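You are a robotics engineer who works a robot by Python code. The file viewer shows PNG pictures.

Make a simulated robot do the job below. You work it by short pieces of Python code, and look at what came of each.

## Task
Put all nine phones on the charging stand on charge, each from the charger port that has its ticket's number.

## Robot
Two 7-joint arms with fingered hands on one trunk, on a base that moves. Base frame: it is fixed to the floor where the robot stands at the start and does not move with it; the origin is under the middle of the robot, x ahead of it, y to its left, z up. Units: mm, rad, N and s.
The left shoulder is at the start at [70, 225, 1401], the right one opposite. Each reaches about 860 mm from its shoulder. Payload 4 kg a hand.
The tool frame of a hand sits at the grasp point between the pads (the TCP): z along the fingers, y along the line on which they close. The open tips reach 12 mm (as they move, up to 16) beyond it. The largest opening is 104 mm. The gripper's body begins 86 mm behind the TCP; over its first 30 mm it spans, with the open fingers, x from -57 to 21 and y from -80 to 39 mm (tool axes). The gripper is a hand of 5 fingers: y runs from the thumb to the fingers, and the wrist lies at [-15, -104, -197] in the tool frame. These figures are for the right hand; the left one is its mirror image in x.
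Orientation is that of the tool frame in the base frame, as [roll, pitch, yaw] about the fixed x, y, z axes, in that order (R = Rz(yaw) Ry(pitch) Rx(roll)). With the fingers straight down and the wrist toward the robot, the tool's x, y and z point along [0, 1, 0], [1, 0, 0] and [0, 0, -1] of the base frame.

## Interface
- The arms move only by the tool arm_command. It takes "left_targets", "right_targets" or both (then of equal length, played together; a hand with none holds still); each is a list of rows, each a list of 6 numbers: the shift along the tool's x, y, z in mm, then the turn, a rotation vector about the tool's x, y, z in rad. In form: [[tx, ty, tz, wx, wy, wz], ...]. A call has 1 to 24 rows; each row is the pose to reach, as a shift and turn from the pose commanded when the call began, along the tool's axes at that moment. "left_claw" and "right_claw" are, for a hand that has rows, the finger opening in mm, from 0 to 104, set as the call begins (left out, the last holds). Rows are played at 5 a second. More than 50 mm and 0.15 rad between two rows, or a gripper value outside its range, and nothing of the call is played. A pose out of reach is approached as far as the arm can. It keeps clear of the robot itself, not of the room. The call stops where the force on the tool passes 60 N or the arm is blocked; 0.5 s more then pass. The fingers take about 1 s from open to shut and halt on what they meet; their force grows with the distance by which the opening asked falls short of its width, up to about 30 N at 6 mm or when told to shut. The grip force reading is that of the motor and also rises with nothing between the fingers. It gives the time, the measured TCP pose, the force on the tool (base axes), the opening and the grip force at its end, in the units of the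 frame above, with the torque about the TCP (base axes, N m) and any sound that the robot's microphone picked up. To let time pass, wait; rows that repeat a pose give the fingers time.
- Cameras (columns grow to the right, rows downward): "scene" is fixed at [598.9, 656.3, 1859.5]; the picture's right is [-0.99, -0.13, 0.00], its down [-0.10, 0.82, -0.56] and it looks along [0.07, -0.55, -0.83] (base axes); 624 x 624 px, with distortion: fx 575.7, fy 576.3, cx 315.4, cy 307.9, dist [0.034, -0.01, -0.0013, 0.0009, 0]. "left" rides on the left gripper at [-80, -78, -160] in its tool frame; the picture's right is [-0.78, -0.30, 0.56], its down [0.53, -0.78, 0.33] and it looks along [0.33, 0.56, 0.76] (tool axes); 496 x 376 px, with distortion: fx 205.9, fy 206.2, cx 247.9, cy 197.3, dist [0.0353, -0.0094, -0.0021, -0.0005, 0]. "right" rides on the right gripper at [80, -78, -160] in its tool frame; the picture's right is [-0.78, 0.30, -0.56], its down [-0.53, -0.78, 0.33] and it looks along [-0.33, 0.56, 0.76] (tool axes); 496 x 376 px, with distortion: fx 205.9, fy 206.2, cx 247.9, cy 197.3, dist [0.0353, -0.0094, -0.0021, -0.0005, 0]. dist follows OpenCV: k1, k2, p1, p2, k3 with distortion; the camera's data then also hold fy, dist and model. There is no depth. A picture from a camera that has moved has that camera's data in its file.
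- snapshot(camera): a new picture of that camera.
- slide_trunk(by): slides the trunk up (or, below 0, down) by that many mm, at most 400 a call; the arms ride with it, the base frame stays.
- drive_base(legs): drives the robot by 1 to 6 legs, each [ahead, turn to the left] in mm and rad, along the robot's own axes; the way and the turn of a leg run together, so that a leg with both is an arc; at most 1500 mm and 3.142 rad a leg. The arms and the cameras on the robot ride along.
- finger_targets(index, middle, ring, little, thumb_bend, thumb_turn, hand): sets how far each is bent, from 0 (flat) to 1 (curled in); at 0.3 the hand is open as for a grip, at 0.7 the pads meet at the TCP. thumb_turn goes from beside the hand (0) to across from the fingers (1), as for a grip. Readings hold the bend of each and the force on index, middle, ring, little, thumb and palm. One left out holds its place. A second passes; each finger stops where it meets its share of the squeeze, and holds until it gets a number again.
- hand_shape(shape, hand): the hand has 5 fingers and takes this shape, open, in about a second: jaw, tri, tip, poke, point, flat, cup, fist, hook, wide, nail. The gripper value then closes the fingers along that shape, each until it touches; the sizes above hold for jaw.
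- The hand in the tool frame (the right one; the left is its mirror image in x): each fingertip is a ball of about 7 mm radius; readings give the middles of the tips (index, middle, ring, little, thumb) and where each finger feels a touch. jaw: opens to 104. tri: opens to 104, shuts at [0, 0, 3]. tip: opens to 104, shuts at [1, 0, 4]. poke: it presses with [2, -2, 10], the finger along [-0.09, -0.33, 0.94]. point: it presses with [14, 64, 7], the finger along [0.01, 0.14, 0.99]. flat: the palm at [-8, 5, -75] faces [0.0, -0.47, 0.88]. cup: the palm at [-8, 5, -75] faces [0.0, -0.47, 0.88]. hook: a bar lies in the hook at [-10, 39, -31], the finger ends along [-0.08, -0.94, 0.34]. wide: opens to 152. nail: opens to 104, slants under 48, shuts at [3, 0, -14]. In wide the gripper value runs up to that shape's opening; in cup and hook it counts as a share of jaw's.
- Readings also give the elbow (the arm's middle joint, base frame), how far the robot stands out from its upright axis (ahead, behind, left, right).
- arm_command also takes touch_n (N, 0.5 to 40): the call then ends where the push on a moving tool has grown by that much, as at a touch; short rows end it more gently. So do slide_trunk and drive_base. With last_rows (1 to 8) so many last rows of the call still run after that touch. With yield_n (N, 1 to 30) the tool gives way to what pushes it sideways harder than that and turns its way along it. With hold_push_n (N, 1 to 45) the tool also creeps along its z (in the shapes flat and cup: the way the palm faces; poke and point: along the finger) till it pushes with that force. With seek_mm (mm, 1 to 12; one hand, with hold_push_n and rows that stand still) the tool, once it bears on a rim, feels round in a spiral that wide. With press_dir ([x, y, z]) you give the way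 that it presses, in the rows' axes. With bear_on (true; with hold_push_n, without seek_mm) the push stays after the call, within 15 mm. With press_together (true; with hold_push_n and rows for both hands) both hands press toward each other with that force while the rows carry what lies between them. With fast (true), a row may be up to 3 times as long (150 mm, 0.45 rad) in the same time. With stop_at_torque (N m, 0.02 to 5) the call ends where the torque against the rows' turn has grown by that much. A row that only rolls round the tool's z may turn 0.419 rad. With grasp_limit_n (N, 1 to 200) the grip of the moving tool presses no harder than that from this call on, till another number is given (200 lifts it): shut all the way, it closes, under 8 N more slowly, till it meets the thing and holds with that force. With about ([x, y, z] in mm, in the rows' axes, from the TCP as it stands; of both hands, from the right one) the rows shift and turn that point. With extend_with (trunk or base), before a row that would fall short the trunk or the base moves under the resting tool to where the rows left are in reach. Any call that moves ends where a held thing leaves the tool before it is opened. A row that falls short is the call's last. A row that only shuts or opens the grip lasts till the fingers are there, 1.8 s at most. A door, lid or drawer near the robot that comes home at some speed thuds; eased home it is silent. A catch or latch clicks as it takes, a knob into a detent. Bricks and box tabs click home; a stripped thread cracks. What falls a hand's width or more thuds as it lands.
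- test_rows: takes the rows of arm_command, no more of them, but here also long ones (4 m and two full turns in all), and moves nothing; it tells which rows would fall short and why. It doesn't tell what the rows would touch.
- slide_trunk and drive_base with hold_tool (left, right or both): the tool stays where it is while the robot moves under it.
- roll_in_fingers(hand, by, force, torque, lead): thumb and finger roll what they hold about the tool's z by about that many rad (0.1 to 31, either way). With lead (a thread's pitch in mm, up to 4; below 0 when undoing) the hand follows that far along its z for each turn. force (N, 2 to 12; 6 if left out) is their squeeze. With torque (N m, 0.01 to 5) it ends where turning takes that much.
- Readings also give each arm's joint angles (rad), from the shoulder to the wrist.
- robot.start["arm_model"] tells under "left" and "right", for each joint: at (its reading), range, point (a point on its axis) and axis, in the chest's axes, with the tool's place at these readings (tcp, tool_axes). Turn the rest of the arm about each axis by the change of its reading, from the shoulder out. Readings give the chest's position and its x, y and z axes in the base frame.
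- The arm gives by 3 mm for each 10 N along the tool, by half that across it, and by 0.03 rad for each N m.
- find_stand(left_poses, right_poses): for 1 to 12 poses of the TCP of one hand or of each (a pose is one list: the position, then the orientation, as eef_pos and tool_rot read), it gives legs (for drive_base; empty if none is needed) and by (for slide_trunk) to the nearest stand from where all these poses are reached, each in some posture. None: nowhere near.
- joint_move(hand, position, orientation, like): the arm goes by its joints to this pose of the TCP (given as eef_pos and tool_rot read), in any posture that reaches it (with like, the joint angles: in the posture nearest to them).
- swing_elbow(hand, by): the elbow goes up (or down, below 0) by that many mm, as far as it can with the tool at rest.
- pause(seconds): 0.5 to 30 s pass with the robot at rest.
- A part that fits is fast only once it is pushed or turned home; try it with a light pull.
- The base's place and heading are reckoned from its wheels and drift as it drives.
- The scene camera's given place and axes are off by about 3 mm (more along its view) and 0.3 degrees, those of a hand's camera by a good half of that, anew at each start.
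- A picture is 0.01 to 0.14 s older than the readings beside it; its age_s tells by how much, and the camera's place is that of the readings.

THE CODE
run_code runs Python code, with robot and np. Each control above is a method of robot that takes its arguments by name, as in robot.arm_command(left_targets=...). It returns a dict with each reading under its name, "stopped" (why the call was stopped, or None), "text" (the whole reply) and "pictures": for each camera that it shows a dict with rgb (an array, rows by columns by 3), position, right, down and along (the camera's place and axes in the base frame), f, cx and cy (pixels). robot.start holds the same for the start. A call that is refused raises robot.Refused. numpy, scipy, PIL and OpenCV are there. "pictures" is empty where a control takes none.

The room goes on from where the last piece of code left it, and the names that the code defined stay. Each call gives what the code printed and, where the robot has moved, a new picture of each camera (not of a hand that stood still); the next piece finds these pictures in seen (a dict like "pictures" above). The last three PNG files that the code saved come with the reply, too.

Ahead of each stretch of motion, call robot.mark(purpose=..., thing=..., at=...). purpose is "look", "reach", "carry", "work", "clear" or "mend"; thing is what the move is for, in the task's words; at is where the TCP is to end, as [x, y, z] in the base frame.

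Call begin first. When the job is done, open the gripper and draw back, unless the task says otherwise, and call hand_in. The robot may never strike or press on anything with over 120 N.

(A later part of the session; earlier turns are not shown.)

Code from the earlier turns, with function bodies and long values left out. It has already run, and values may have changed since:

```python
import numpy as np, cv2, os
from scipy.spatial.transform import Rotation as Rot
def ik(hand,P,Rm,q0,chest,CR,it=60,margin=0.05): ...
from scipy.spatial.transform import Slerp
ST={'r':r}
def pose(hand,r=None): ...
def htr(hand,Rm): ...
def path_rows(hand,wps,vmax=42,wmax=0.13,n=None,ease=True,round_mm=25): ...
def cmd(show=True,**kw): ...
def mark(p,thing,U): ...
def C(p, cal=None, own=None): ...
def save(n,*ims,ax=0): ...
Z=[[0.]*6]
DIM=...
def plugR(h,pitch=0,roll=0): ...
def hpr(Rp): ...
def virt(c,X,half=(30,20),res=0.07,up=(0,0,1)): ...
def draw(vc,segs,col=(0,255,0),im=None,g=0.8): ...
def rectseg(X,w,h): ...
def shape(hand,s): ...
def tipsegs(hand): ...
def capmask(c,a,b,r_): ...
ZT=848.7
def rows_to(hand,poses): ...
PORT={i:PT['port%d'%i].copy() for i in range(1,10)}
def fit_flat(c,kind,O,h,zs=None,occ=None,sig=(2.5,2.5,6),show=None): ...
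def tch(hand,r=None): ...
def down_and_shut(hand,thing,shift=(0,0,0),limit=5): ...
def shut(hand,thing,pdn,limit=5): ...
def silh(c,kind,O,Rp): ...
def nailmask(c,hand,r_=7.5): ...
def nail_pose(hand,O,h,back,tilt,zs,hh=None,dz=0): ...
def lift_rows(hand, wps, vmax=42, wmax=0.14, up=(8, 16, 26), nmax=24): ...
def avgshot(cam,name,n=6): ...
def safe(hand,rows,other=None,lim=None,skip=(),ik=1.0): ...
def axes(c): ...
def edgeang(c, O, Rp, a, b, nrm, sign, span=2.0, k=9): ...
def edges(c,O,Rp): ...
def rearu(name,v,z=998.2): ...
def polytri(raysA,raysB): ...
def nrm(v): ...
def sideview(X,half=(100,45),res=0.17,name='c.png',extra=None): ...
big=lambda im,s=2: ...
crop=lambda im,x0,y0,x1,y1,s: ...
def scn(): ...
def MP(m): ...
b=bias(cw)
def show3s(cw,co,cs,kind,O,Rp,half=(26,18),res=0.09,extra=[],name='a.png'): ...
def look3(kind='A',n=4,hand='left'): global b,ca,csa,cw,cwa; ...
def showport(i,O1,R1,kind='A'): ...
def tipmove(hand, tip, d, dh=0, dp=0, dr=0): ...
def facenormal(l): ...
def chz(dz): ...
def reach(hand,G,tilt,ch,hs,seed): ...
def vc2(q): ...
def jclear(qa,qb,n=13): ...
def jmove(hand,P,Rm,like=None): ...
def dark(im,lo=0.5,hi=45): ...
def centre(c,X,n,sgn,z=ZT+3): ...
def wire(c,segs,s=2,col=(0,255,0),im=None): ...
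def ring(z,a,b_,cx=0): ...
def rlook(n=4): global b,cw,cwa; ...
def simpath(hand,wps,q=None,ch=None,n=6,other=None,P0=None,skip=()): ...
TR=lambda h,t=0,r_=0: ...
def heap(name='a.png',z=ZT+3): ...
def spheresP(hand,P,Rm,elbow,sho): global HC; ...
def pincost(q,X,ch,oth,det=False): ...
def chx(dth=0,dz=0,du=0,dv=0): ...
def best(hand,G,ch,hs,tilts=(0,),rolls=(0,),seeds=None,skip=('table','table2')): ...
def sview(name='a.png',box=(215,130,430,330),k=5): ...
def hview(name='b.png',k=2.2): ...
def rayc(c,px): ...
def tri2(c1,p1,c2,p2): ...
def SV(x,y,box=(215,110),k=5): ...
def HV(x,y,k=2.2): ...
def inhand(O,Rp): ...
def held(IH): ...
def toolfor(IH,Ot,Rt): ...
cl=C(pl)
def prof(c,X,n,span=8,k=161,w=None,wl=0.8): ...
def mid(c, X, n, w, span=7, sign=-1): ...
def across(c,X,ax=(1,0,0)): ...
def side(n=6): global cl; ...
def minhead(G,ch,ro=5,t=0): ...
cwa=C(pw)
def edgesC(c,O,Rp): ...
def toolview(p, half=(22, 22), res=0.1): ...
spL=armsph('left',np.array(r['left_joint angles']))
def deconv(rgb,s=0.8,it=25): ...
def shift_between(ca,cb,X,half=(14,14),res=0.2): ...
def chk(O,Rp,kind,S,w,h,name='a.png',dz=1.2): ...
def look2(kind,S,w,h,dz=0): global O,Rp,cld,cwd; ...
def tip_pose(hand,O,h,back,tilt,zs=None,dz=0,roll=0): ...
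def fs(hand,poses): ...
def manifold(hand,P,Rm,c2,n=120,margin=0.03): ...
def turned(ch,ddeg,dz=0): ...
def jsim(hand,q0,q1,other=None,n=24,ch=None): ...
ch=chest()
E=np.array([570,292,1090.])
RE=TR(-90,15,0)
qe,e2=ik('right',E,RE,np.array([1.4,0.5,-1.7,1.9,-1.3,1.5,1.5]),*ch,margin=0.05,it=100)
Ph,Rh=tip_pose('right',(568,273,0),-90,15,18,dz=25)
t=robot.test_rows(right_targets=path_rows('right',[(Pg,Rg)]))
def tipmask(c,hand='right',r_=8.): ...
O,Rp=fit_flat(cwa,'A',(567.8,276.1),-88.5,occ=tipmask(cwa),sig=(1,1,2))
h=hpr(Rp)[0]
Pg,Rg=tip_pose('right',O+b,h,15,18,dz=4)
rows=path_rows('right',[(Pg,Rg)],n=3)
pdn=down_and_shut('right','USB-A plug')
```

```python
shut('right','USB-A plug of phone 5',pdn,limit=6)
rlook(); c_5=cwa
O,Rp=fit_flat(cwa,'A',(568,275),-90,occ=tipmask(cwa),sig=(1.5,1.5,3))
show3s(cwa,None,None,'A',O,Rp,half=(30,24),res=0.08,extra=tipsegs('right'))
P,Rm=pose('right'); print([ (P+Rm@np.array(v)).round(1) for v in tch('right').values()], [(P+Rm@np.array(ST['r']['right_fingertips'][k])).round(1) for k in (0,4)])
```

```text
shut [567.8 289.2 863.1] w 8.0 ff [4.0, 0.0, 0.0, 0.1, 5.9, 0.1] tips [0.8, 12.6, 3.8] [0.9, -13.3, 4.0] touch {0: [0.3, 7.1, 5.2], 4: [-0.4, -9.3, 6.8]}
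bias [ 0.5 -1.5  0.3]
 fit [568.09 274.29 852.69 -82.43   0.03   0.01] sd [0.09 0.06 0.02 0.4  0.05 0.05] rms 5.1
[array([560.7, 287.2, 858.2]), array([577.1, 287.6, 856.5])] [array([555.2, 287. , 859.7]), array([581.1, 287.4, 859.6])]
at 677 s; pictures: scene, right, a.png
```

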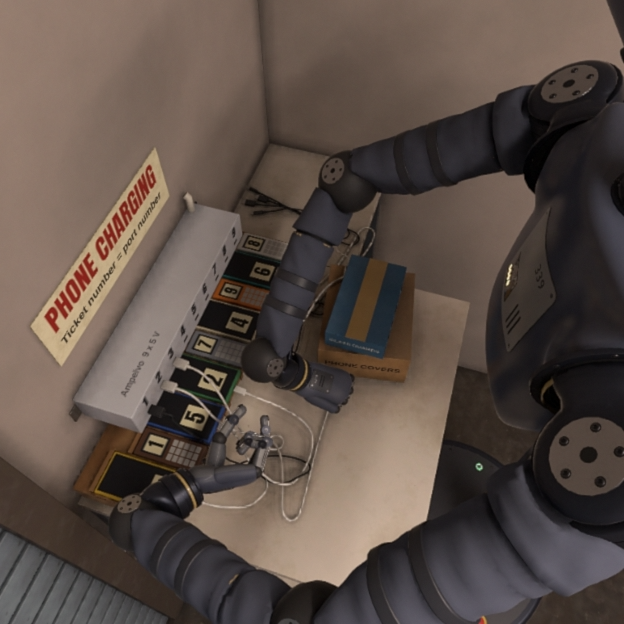

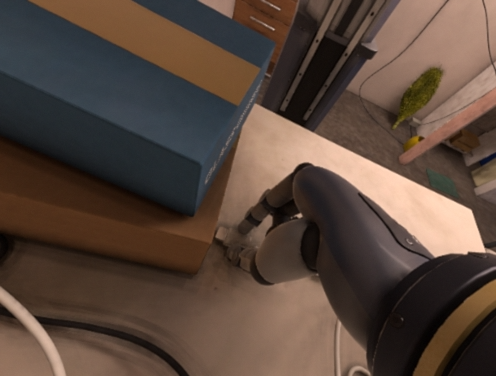

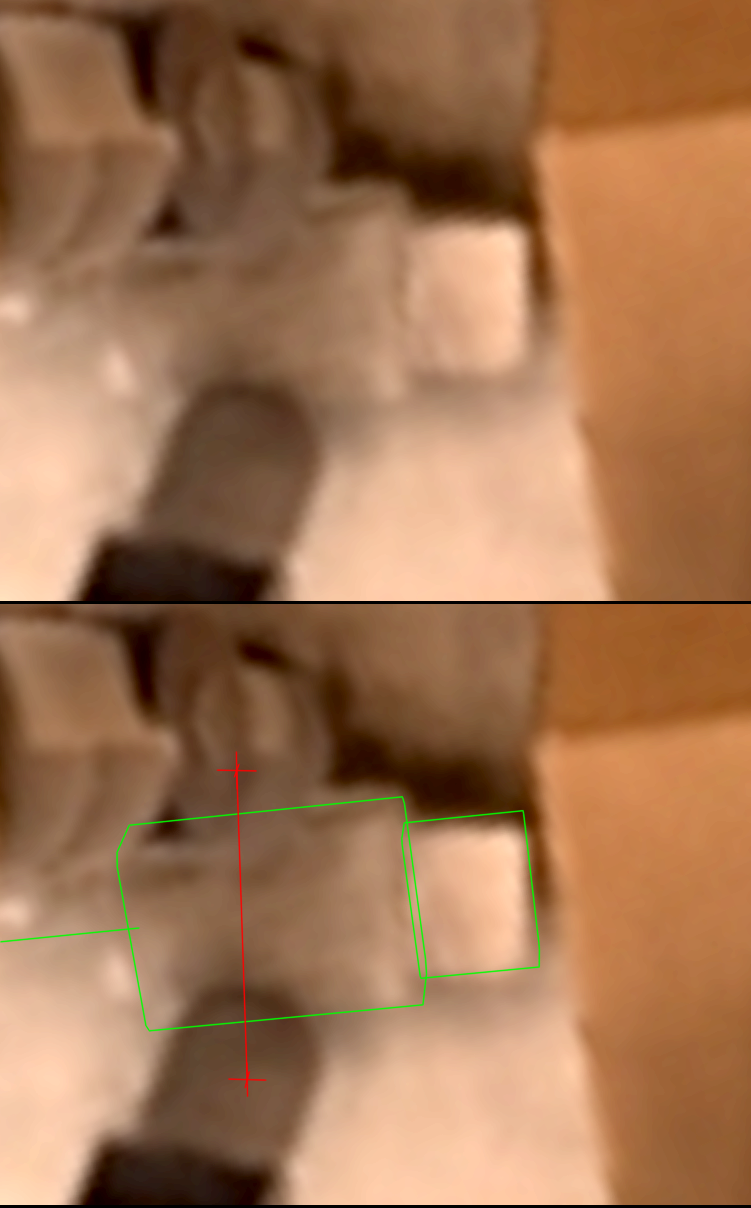

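```python
r=cmd(right_targets=Z*3,right_claw=0.,grasp_limit_n=18,hold_push_n=3,press_dir=pdn); print(tch('right'))
rlook(8); c_18=cwa
O=np.array([568.3,274.8,ZT+4]); Rp=plugR(-89.5)
def edgesA(c,O,Rp,kind='A'):
    bl,bw,bt=DIM[kind]['body']; ml,mw,mt=DIM[kind]['metal']; sg=1
    print(' tip',edgeang(c,O,Rp,(ml,-4.5,mt/2),(ml,4.5,mt/2),(1,0,0),-1,span=2.5),' metal mid',[mid(c,O+Rp[:,0]*x,across(c,O,Rp[:,0]),Rp[:,0],span=9,sign=1) for x in (3,5,7)])
edgesA(cwa,O,Rp)
show3s(cwa,None,None,'A',O,Rp,half=(30,24),res=0.08,extra=tipsegs('right'))
P18,R18=pose('right'); b18=b.copy()
```

```text
t 677.8 stopped None
  right P [567.4 292.3 864.5] h/t/r [-89.   18.3   0.1] F [-0.   1.2  7.8] w 6.8 g 17.1 tips [4.4, 5.5, 3.3] [1.8, -7.3, 1.7] ff [14.0, 0.0, 0.0, 0.0, 17.3, 0.0] elb [ 611.  119. 1222.] q [ 1.03  0.14 -1.94  1.19 -1.4   1.46  1.3 ]
  >> right joints allow a turn about the tool's z of: [1.92, -0.349]
{0: [0.5, 6.1, 8.8], 4: [-0.8, -7.9, 9.3]}
bias [ 0.4 -0.1 -0.3]
 tip (np.float64(11.5), np.float64(-0.45), np.float64(0.61))  metal mid [(np.float64(6.45), np.float64(3.58)), (np.float64(5.26), np.float64(6.41)), (np.float64(2.8), np.float64(11.44))]
at 678 s; pictures: scene, a.png
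```

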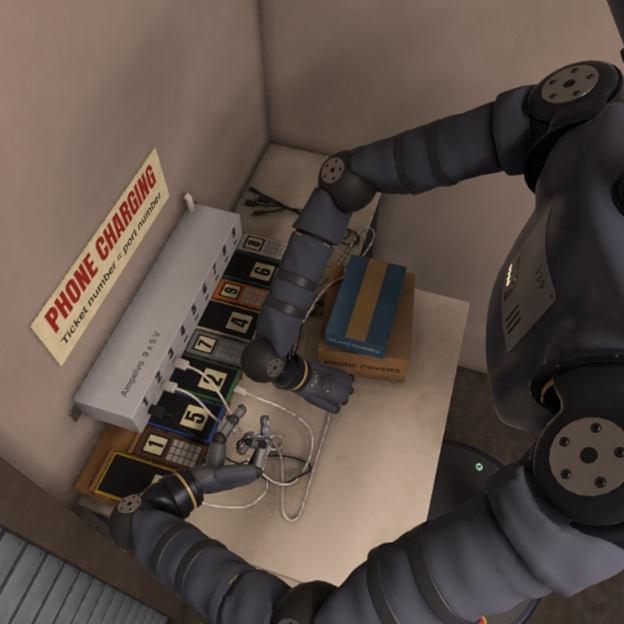

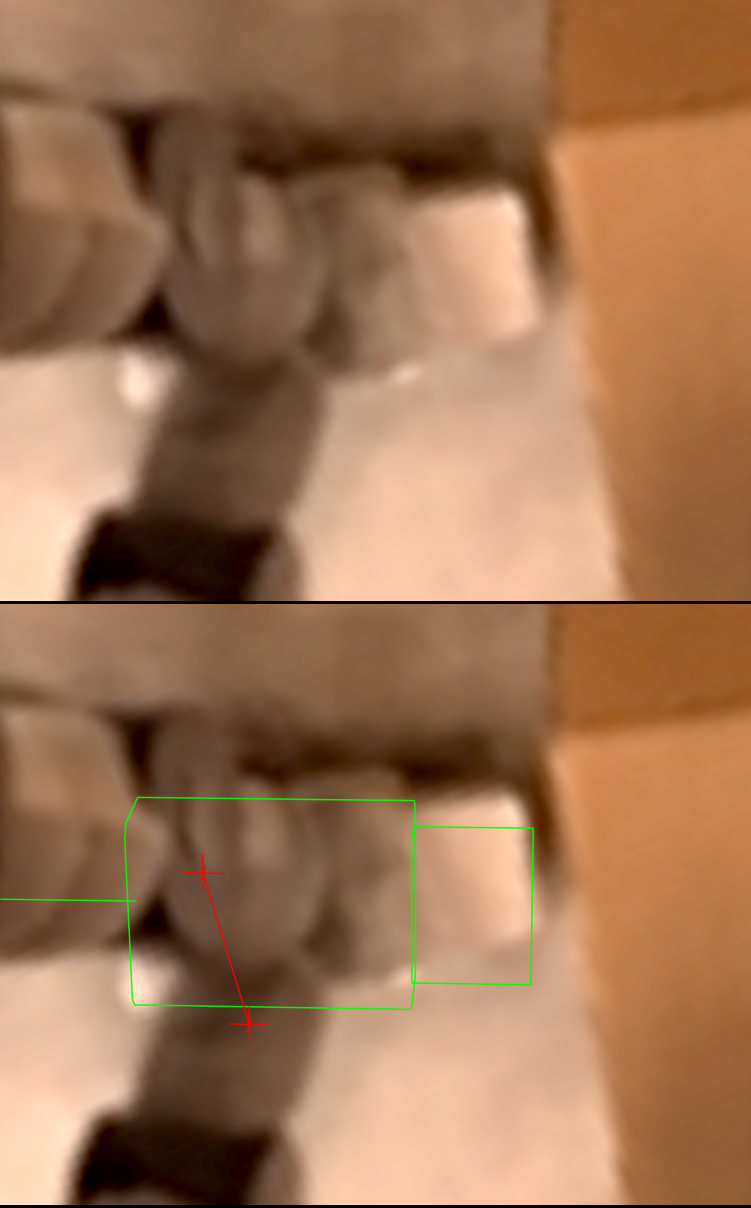

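```python
P,Rm=pose('right'); mark('mend','USB-A plug of phone 5',P+[0,0,14])
r=cmd(right_targets=rows_to('right',[(P+[0,0,z],Rm) for z in (5,11,15)]),right_claw=27.,grasp_limit_n=6)
r=shape('right','nail')
rlook(); O,Rp=fit_flat(cwa,'A',(569,275),-86,occ=None,sig=(2.5,2.5,6))
show3s(cwa,None,None,'A',O,Rp,half=(30,24),res=0.08)
```

```text
t 678.9 stopped None
  right P [568.1 289.6 876.6] h/t/r [-88.9  18.    0.1] F [0.7 0.  0.1] w 24.8 g 0.1 tips [-0.1, 21.0, 3.6] [-0.3, -21.3, 2.4] ff [0.0, 0.0, 0.1, 0.0, 0.0, 0.1] elb [ 614.  111. 1228.] q [ 1.05  0.16 -1.93  1.24 -1.4   1.47  1.32]
  >> right joints allow a turn about the tool's z of: [1.92, -0.524]
t 679.8 stopped None
  right P [568.  289.7 876.5] h/t/r [-88.9  18.    0.1] F [-0.3 -0.2 -0.5] w 98.2 g 0.1 tips [0.4, 58.5, 3.3] [-0.2, -59.2, 1.8] ff [0.0, 0.0, 0.1, 0.0, 0.1, 0.0] elb [ 613.  113. 1228.] q [ 1.05  0.16 -1.93  1.24 -1.39  1.47  1.32]
bias [ 0.3 -1.3  0.1]
 fit [571.83 276.74 852.7  -82.98  -0.     0.04] sd [0.05 0.05 0.02 0.18 0.05 0.05] rms 4.6
at 680 s; pictures: scene, right, a.png
```

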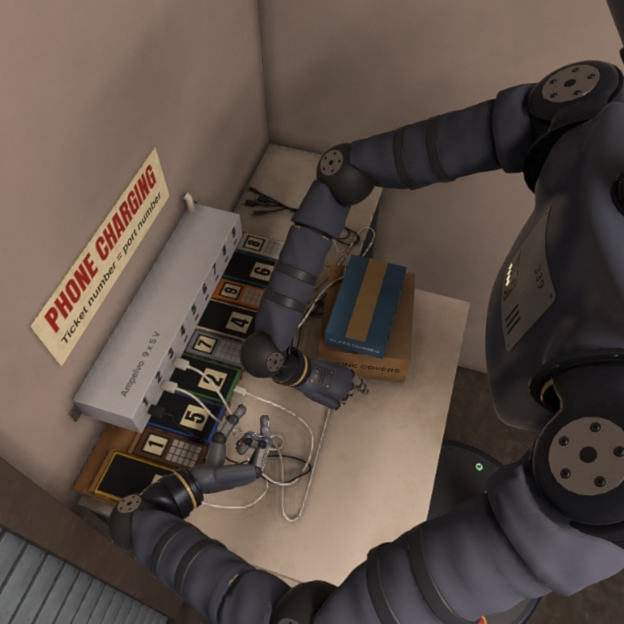

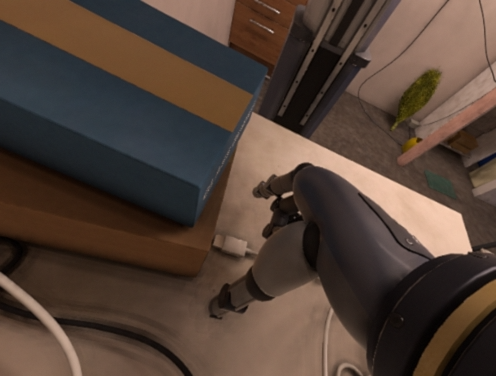

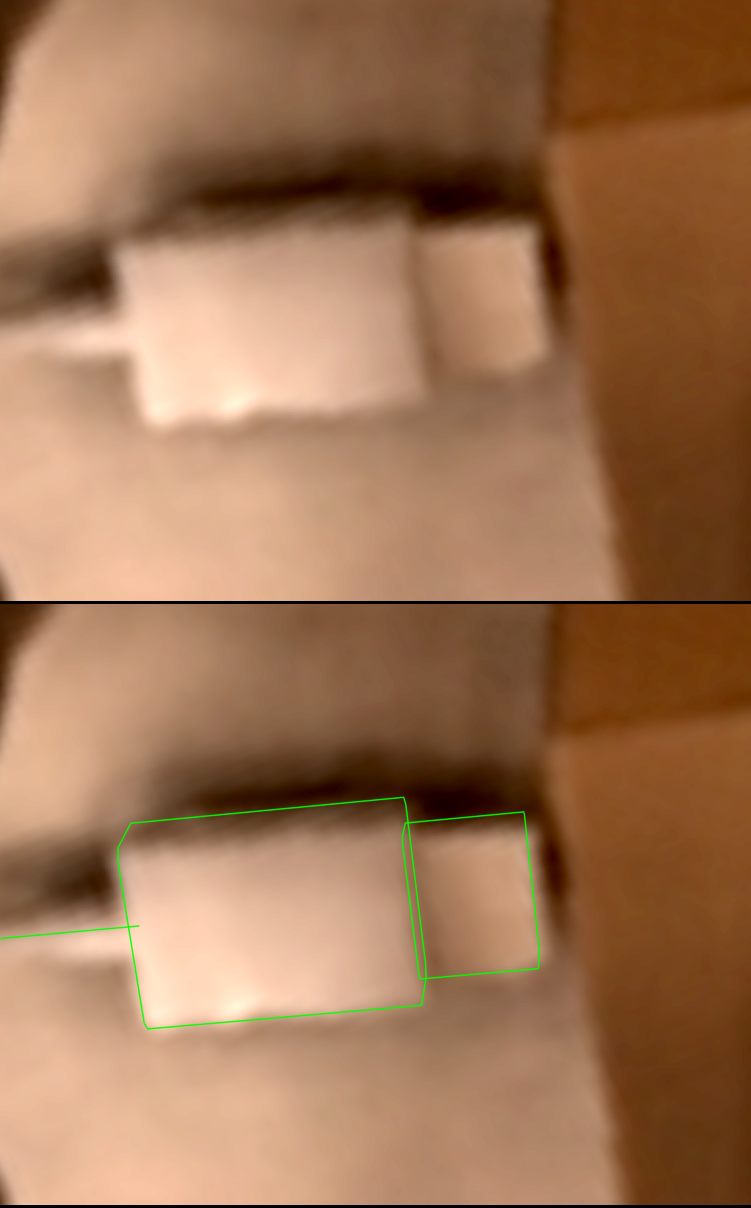

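```python
O=np.array([571.7,276.4,ZT+4]); h=-83.5; Rp=plugR(h)
Pg,Rg=nail_pose('right',O+b,h,15.5,15,ZT,dz=4.5); print(Pg)
P,Rm=pose('right'); sl=Slerp([0,1],Rot.from_matrix([Rm,Rg]))
Pm=np.r_[Pg[:2],868]
ps_=[(P+(Pm-P)*s,sl(s).as_matrix()) for s in (0.25,0.5,0.75,1.)]+[(Pm+(Pg-Pm)*s,Rg) for s in (0.2,0.55,0.85,1.)]
rows=rows_to('right',ps_); safe('right',rows,spL,skip=('cordsC',))
mark('reach','USB-A plug of phone 5',Pg-[0,0,4.5])
r=cmd(right_targets=rows,right_claw=26.)
pdn=down_and_shut('right','USB-A plug')
rlook(); show3s(cwa,None,None,'A',O,Rp,half=(30,24),res=0.08,extra=tipsegs('right'))
```

```text
[569.01 289.5  847.93]
right 8 rows; q [ 1.01  0.13 -1.95  1.17 -1.43  1.44  1.18] {'table': (4.3, 7), 'blue': (26.9, 3), 'brown': (18.7, 0), 'cordsA': (32.3, 7), 'cordsB': (21.3, 7), 'other': (41.8, 7), 'ikerr': (-0.2, 5)}
t 681.9 stopped None
  right P [569.2 290.2 849.4] h/t/r [-83.7  14.8   0.3] F [ 0.5 -0.2  0.3] w 25.5 g 0.2 tips [1.6, 17.9, -14.0] [2.2, -21.2, -15.1] ff [0.0, 0.0, 0.0, 0.1, 0.1, 0.0] elb [ 608.  118. 1218.] q [ 1.01  0.13 -1.95  1.18 -1.44  1.44  1.19]
  >> right joints allow a turn about the tool's z of: [1.571, -0.349]
 down [568.6 290.1 843.8] Fz [0.04, 0.07, -0.17] ff [0.1, 0.0, 0.0, 0.1, 0.0, 0.0] touch None z None
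bias [ 0.6 -0.6 -0.5]
at 683 s; pictures: scene, right, a.png
```

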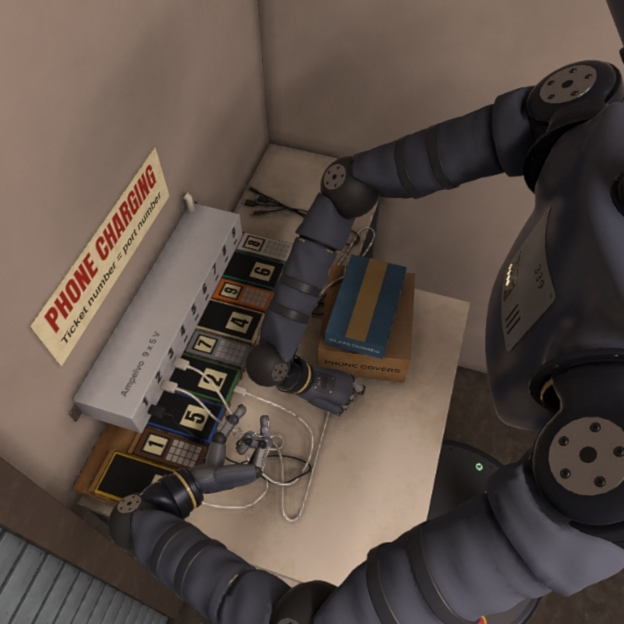

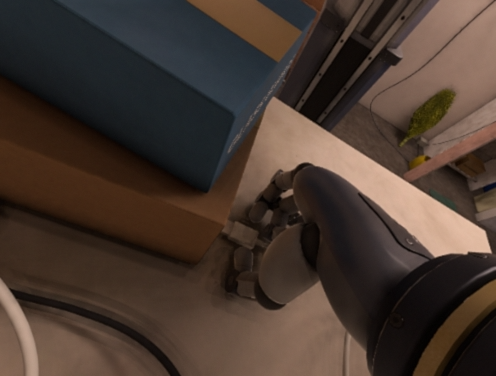

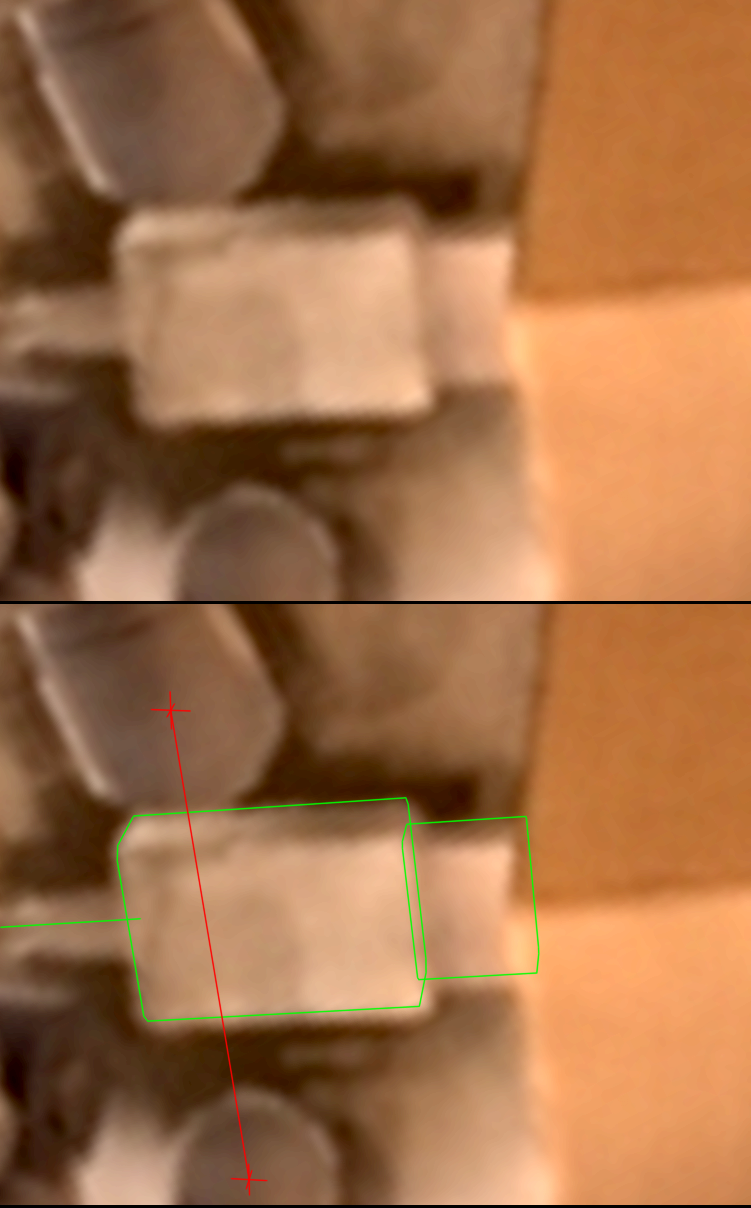

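```python
r=cmd(right_targets=Z*3,hold_push_n=3,press_dir=pdn); print(tch('right'))
if tch('right'):
    shut('right','USB-A plug of phone 5',pdn,limit=5)
    P,Rm=pose('right'); print([ (P+Rm@np.array(v)).round(1) for v in tch('right').values()], [(P+Rm@np.array(ST['r']['right_fingertips'][k])).round(1) for k in (0,4)])
rlook(8); c_5=cwa; show3s(cwa,None,None,'A',O,Rp,half=(30,24),res=0.08,extra=tipsegs('right'))
```

```text
t 683.9 stopped None
  right P [568.5 289.9 844.1] h/t/r [-83.8  15.    0.3] F [ 0.2 -0.5  2.4] w 26.2 g 0.1 tips [2.3, 20.2, -14.1] [2.2, -21.2, -15.1] ff [0.0, 0.0, 0.1, 0.0, 2.2, 0.0] elb [ 602.  121. 1210.] q [ 1.    0.12 -1.95  1.15 -1.44  1.43  1.18]
  >> right joints allow a turn about the tool's z of: [1.571, -0.349]
{4: [-2.1, -23.5, -6.9]}
 shut [567.7 290.  842.2] w 11.7 ff [6.9, 0.0, 0.0, 0.0, 6.9, 0.0] tips [3.1, 11.6, -13.9] [2.8, -15.2, -15.7] touch {0: [1.2, 8.7, -11.8], 4: [2.9, -8.7, -13.1]}
[array([558.8, 290.9, 853.9]), array([576.3, 291.5, 855.6])] [array([556.1, 289.3, 856.4]), array([582.6, 293. , 858.2])]
bias [ 0.7  0.1 -0.3]
at 686 s; pictures: scene, right, a.png
```

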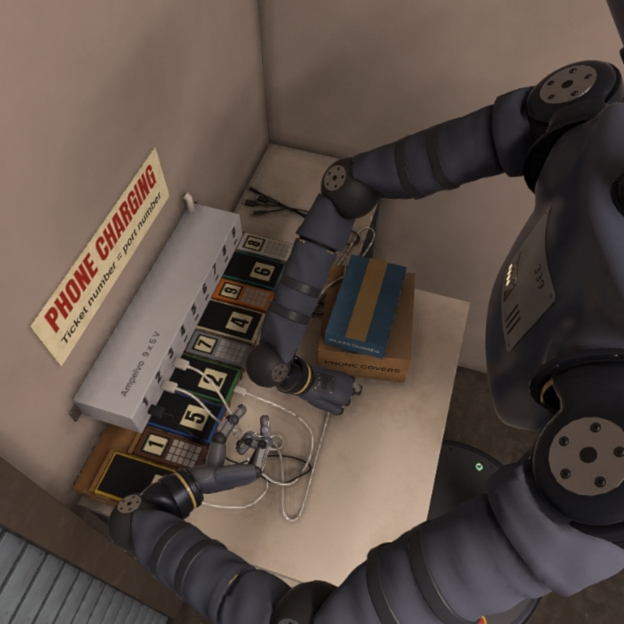

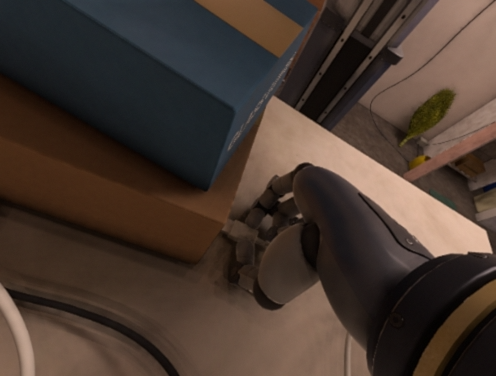

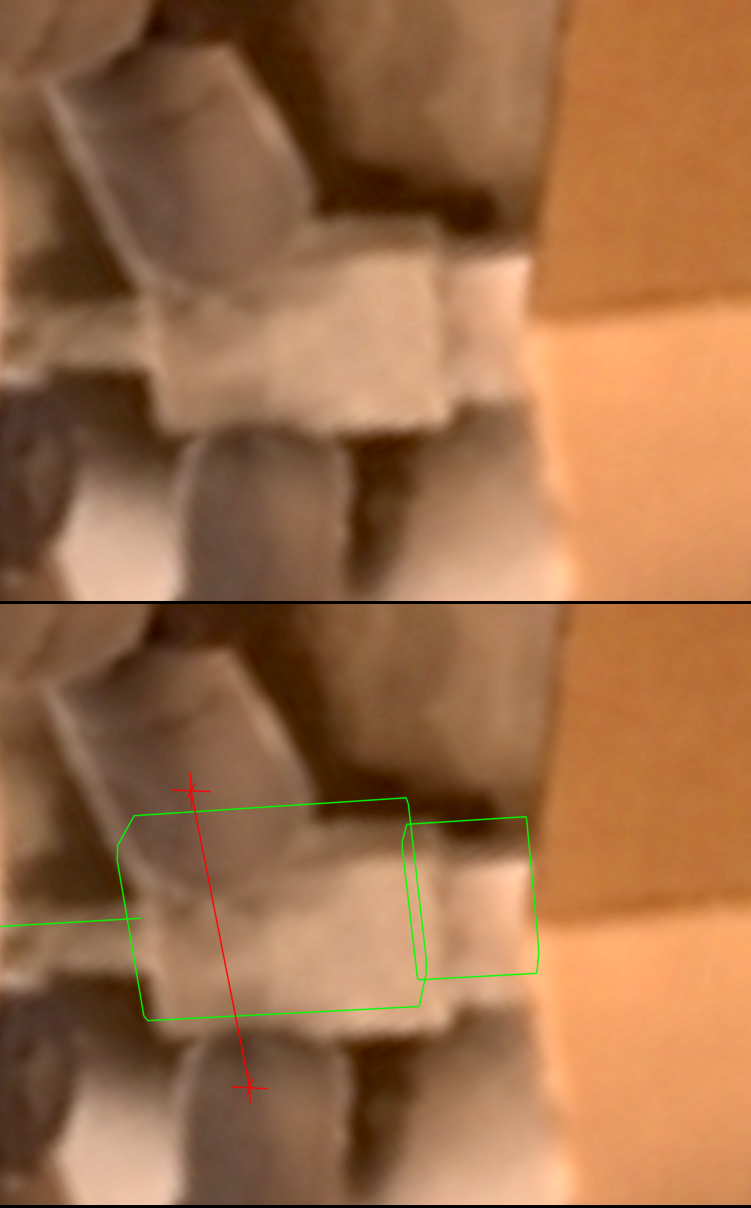

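```python
r=cmd(right_targets=Z*3,right_claw=0.,grasp_limit_n=16,hold_push_n=3,press_dir=pdn); print(tch('right'))
rlook(8); c_18=cwa; P18,R18=pose('right'); b18=b.copy()
O,Rp=fit_flat(cwa,'A',(570.5,275),-85.5,occ=nailmask(cwa,'right',8.5),sig=(2,2,1.5))
show3s(cwa,None,None,'A',O,Rp,half=(30,24),res=0.08,extra=tipsegs('right'))
IH=inhand(O,Rp); print(IH[0],hpr(np.diag([1,-1,-1.])@IH[1]))
```

```text
t 686.5 stopped None
  right P [567.6 289.8 842.3] h/t/r [-83.7  14.8   0.3] F [ 0.9 -0.9  4.3] w 11.1 g 15.9 tips [3.1, 11.6, -13.9] [2.8, -15.2, -15.7] ff [17.1, 0.0, 0.0, 0.1, 15.9, 0.1] elb [ 602.  121. 1210.] q [ 1.    0.12 -1.95  1.15 -1.44  1.44  1.17]
  >> right joints allow a turn about the tool's z of: [1.571, -0.349]
{0: [0.1, 8.6, -9.6], 4: [1.0, -8.7, -11.4]}
bias [ 0.7 -0.  -0.3]
 fit [569.41 275.34 852.7  -85.84   0.03   0.01] sd [0.07 0.07 0.02 0.32 0.05 0.05] rms 4.9
[16.75 -0.99 -5.97] [ -2.23 -14.82  -0.83]
at 687 s; pictures: scene, a.png
```

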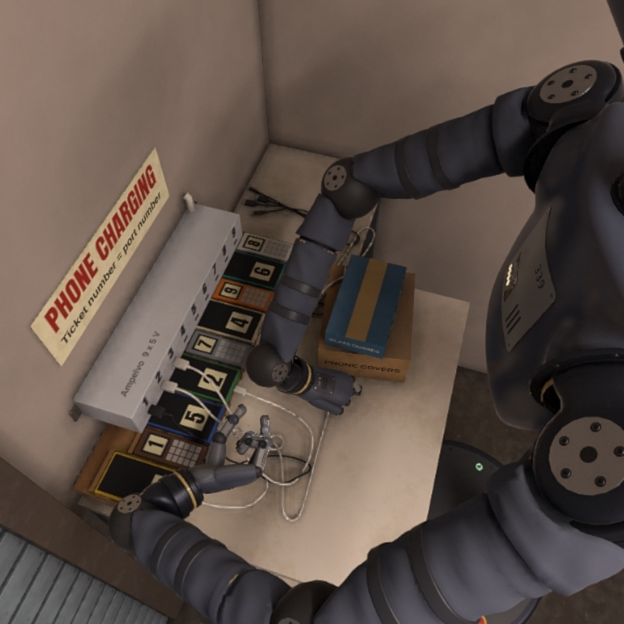

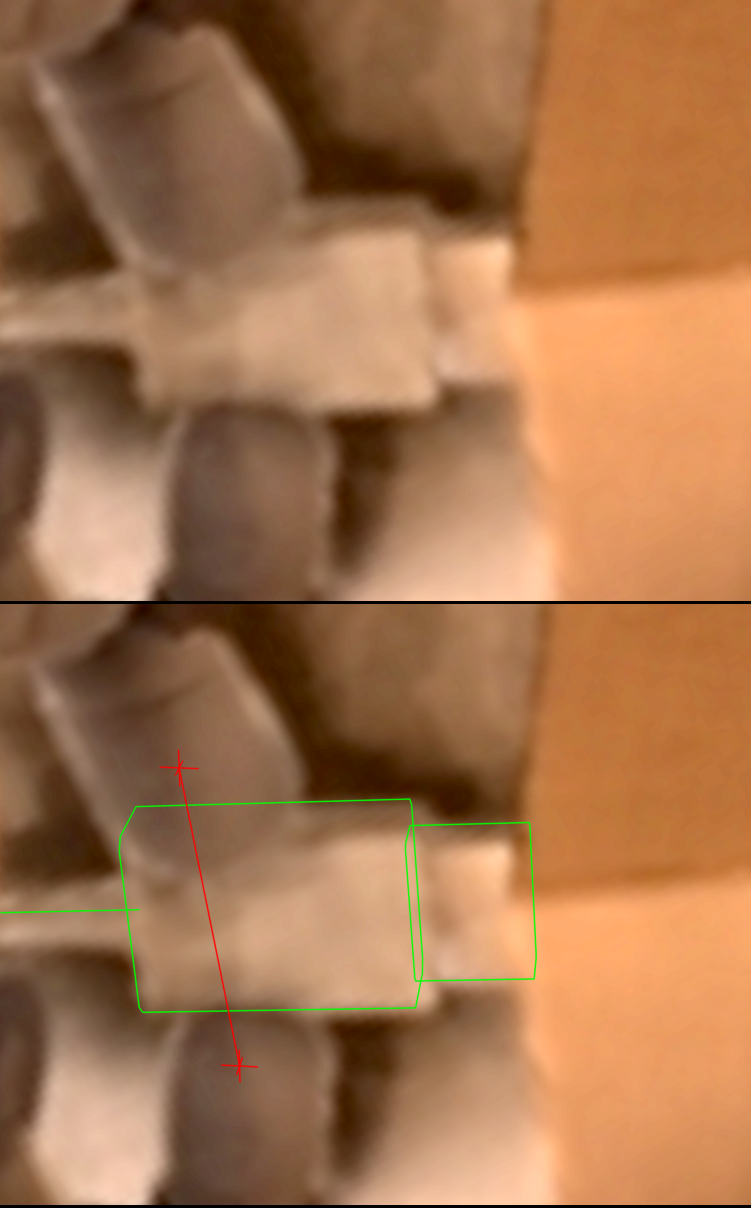

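```python
O=np.array([569.2,274.3,ZT+4]); Rp=plugR(-86.5); IH=inhand(O,Rp)
print(PORT[5]); Pt,Rt=toolfor(IH,PORT[5]+[-9.5-11,0,0],plugR(0)); print(Pt,htr('right',Rt))
wps=[((590,300,920),TR(-75,15,0)),((650,305,975),TR(-42,15,0)),((730,301,992),TR(-10,15,0)),(Pt,Rt)]
rows=lift_rows('right',wps,vmax=36,wmax=0.13)
safe('right',rows,spL,skip=('cordsC',))
t=robot.test_rows(right_targets=rows); print(t['text'][:200])
if 'every row' in t['text']:
    mark('carry','USB-A plug of phone 5 to port 5',Pt)
    r=cmd(right_targets=rows); print(tch('right'))
    cs=scn(); rlook(8); side(12); hview('b.png')
    O,Rp=held(IH); print(O,hpr(Rp))
    ps=avgshot('scene','Sa',8); ps['pre']=True; csa=C(ps)
    show3s(cwa,cl,csa,'A',O,Rp,half=(32,24),res=0.11,extra=rectseg(PORT[5],12.5,5))
    va=virt(toolview(c_18),IH[0]-[3,2,0],(26,18),0.07,up=(0,1,0)); vb=virt(toolview(cwa),IH[0]-[3,2,0],(26,18),0.07,up=(0,1,0))
    save('c.png',np.concatenate([draw(va,[]),draw(vb,[])],1))
```

```text
[827.12 298.8  994.2 ]
[791.72 297.38 983.8 ] [ 2.82 14.84  0.25]
right 17 rows; q [ 1.45  0.05 -2.15  1.29 -1.87  1.58 -0.04] {'table': (6.5, 0), 'charger': (25.3, 16), 'blue': (20.4, 7), 'brown': (19.8, 2), 'cordsA': (30.0, 15), 'cordsB': (24.5, 0), 'other': (43.2, 0), 'ikerr': (-0.1, 2)}
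every row is in reach
right fingertips at the last pose, as now bent (base frame): [[832.0, 132.0, 998.0], [812.0, 149.0, 1037.0], [795.0, 154.0, 1040.0], [782.0, 157.0, 1042.0], [836.0, 159.0, 999.0]
t 690.4 stopped None
  right P [792.6 297.2 983.3] h/t/r [ 2.7 14.6 -0.2] F [-0.6 -0.  -0.1] w 9.6 g 7.2 tips [3.6, 11.9, -13.5] [2.8, -15.2, -15.7] ff [8.8, 0.0, 0.0, 0.0, 8.8, 0.1] elb [ 656.  146. 1338.] q [ 1.42  0.06 -2.12  1.26 -1.9   1.6  -0.06]
  >> right joints allow a turn about the tool's z of: [3.491, -1.571]
{0: [0.6, 6.9, -11.4], 4: [2.1, -9.4, -11.7]}
R284 own [-0.96  0.31  0.39 -0.23  0.45  2.88] rms px 0.29
bias [-0.8 -0.2  1. ]
[809.04 298.86 992.27] [-0.1  -0.26 -0.47]
at 691 s; pictures: scene, right, b.png, a.png, c.png
```

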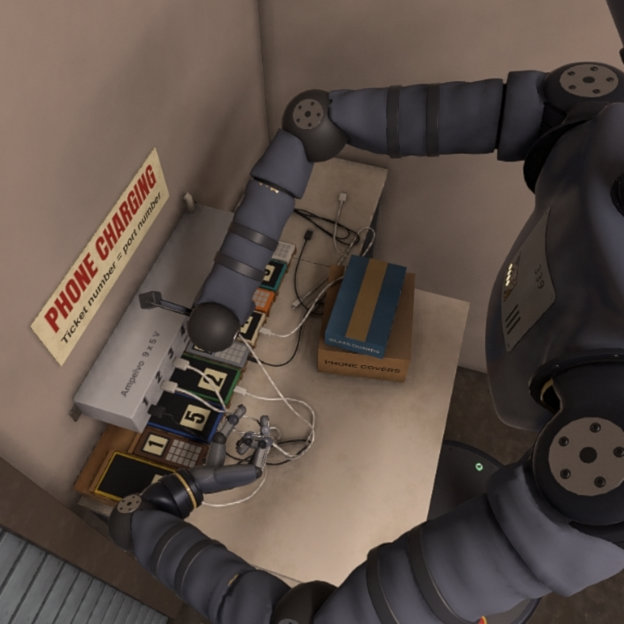

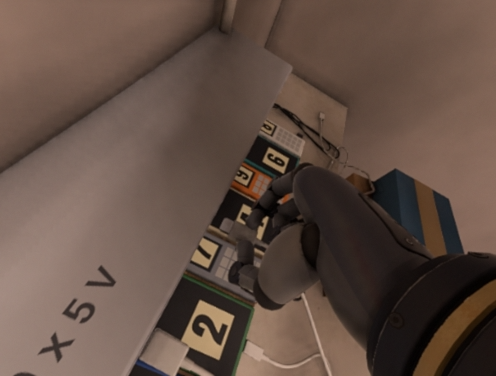

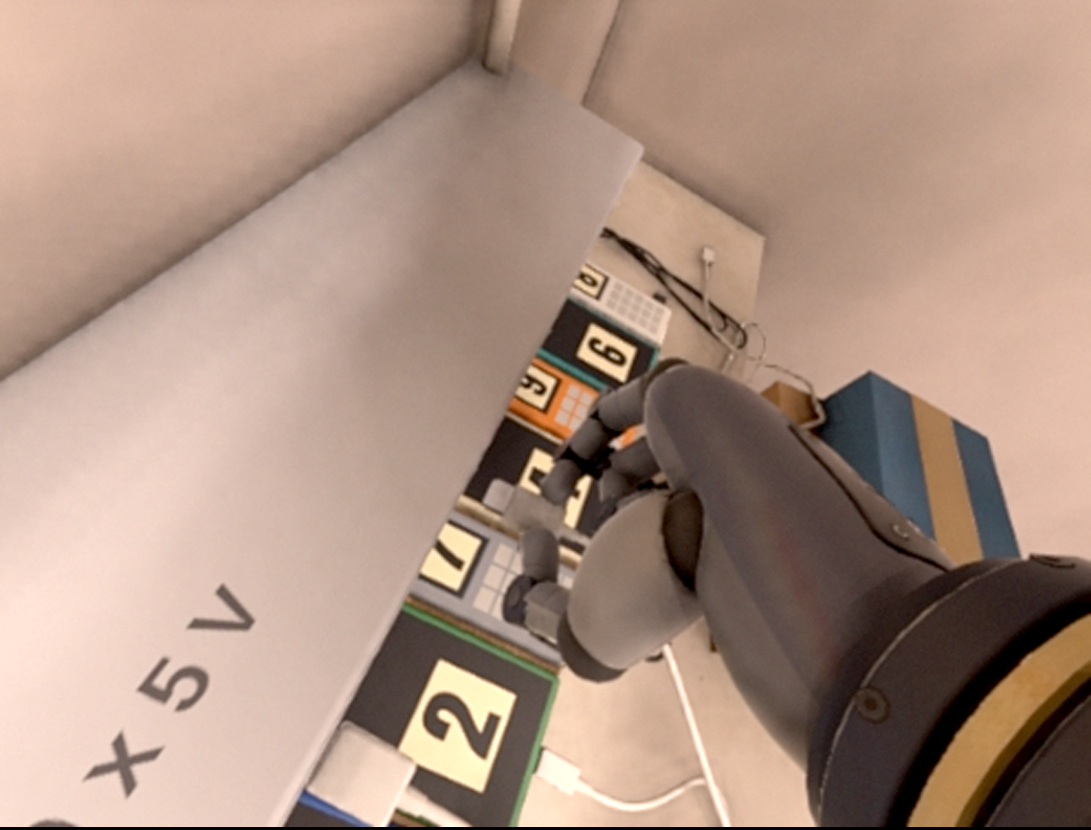

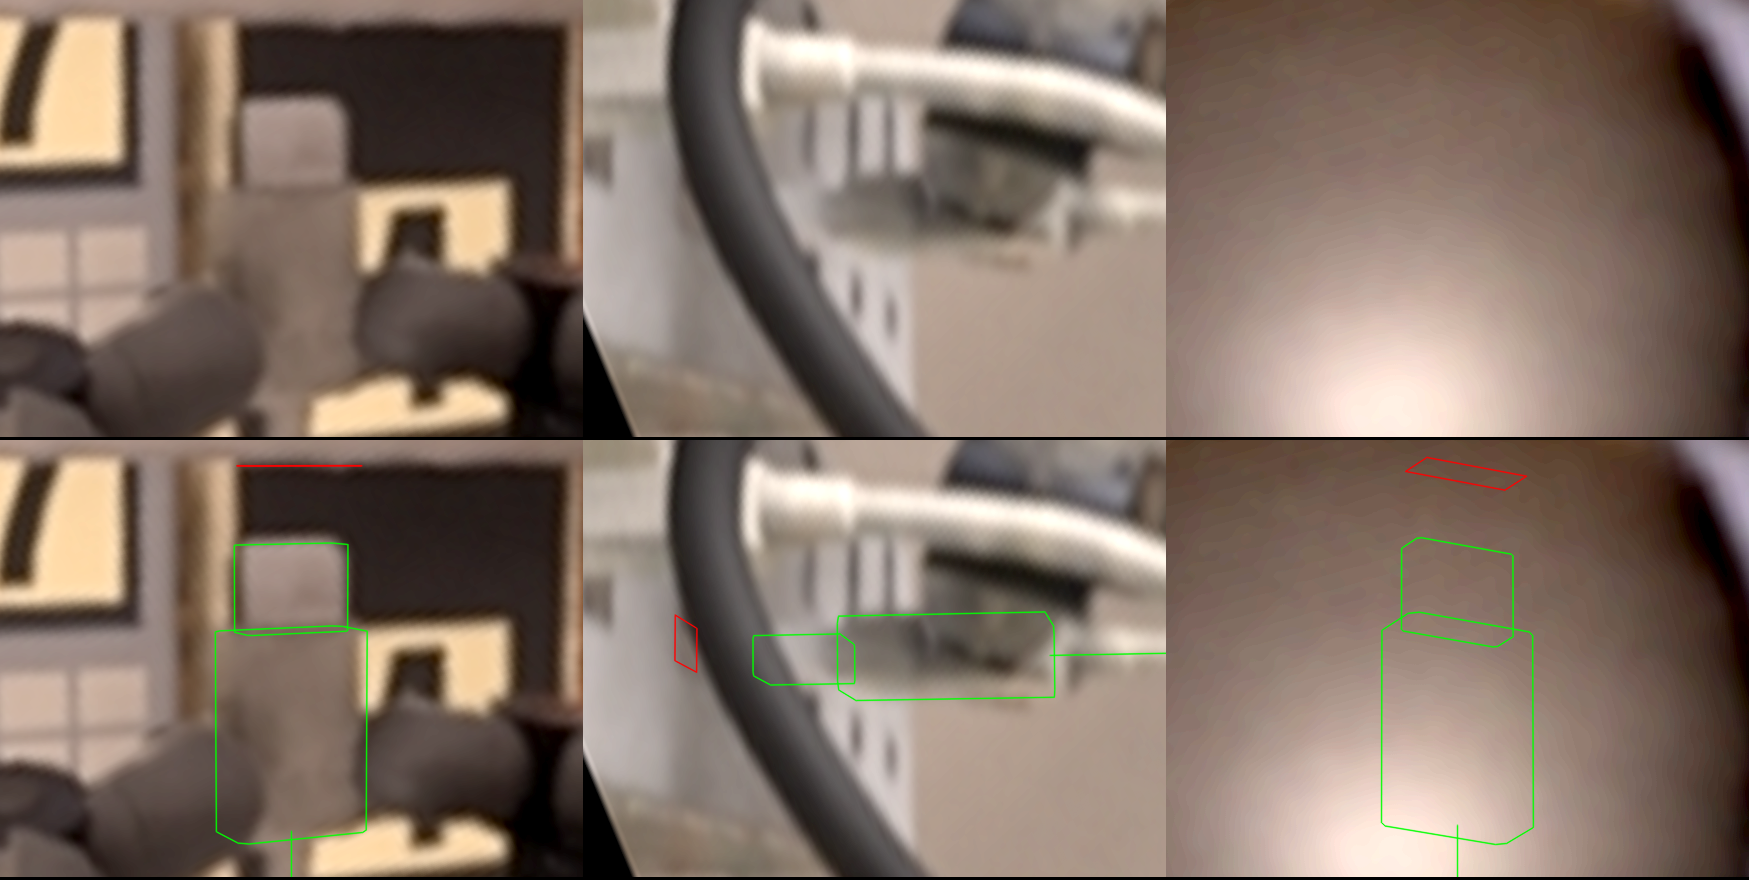

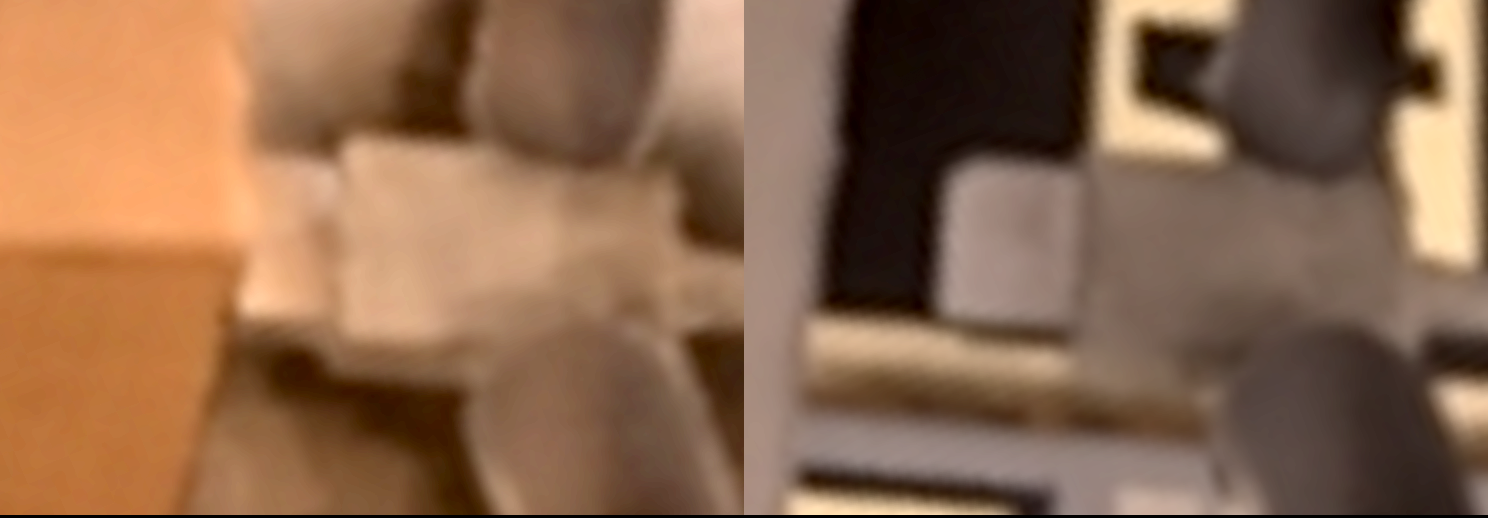

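```python
r=cmd(right_targets=Z*2,right_claw=0.,grasp_limit_n=16); print(tch('right'))
rlook(8); side(24); cld=dict(cl); cld['rgb']=deconv(cl['rgb'],0.7,15); cwd=dict(cwa); cwd['rgb']=deconv(cwa['rgb'],0.6,12)
O,Rp=held(IH); print(O,hpr(Rp))
v2=virt(cld,O+[0,0,0],(36,24),0.06); ex=sum([rectseg(PORT[i],12.5,5) for i in range(4,10)],[])
sg=silh(cl,'A',O,Rp)+silh(cl,'A',PORT[3]-[0.5,0,0],plugR(0))
save('a.png',draw(v2,[]),draw(v2,ex,(255,0,0),draw(v2,sg)))
v1=virt(cwd,O+[0,0,0],(24,28),0.06,up=(1,0,0)); save('b.png',draw(v1,[]),draw(v1,ex,(255,0,0),draw(v1,silh(cwa,'A',O,Rp))),ax=1)
```

```text
t 691.1 stopped None
  right P [792.1 297.5 983.3] h/t/r [ 2.5 14.6 -0.1] F [ 0.5 -0.6 -0.7] w 9.7 g 7.1 tips [3.6, 11.9, -13.5] [2.8, -15.2, -15.7] ff [8.6, 0.0, 0.0, 0.0, 8.6, 0.0] elb [ 656.  146. 1338.] q [ 1.42  0.06 -2.12  1.26 -1.9   1.6  -0.06]
  >> right joints allow a turn about the tool's z of: [3.491, -1.571]
{0: [0.3, 7.4, -11.2], 4: [1.6, -9.4, -12.1]}
R285 own [-0.96  0.26  0.4  -0.19  0.45  2.96] rms px 0.29
bias [-1.1  0.2  1. ]
[808.89 298.77 992.3 ] [-0.32 -0.27 -0.41]
at 691 s; pictures: scene, a.png, b.png
```

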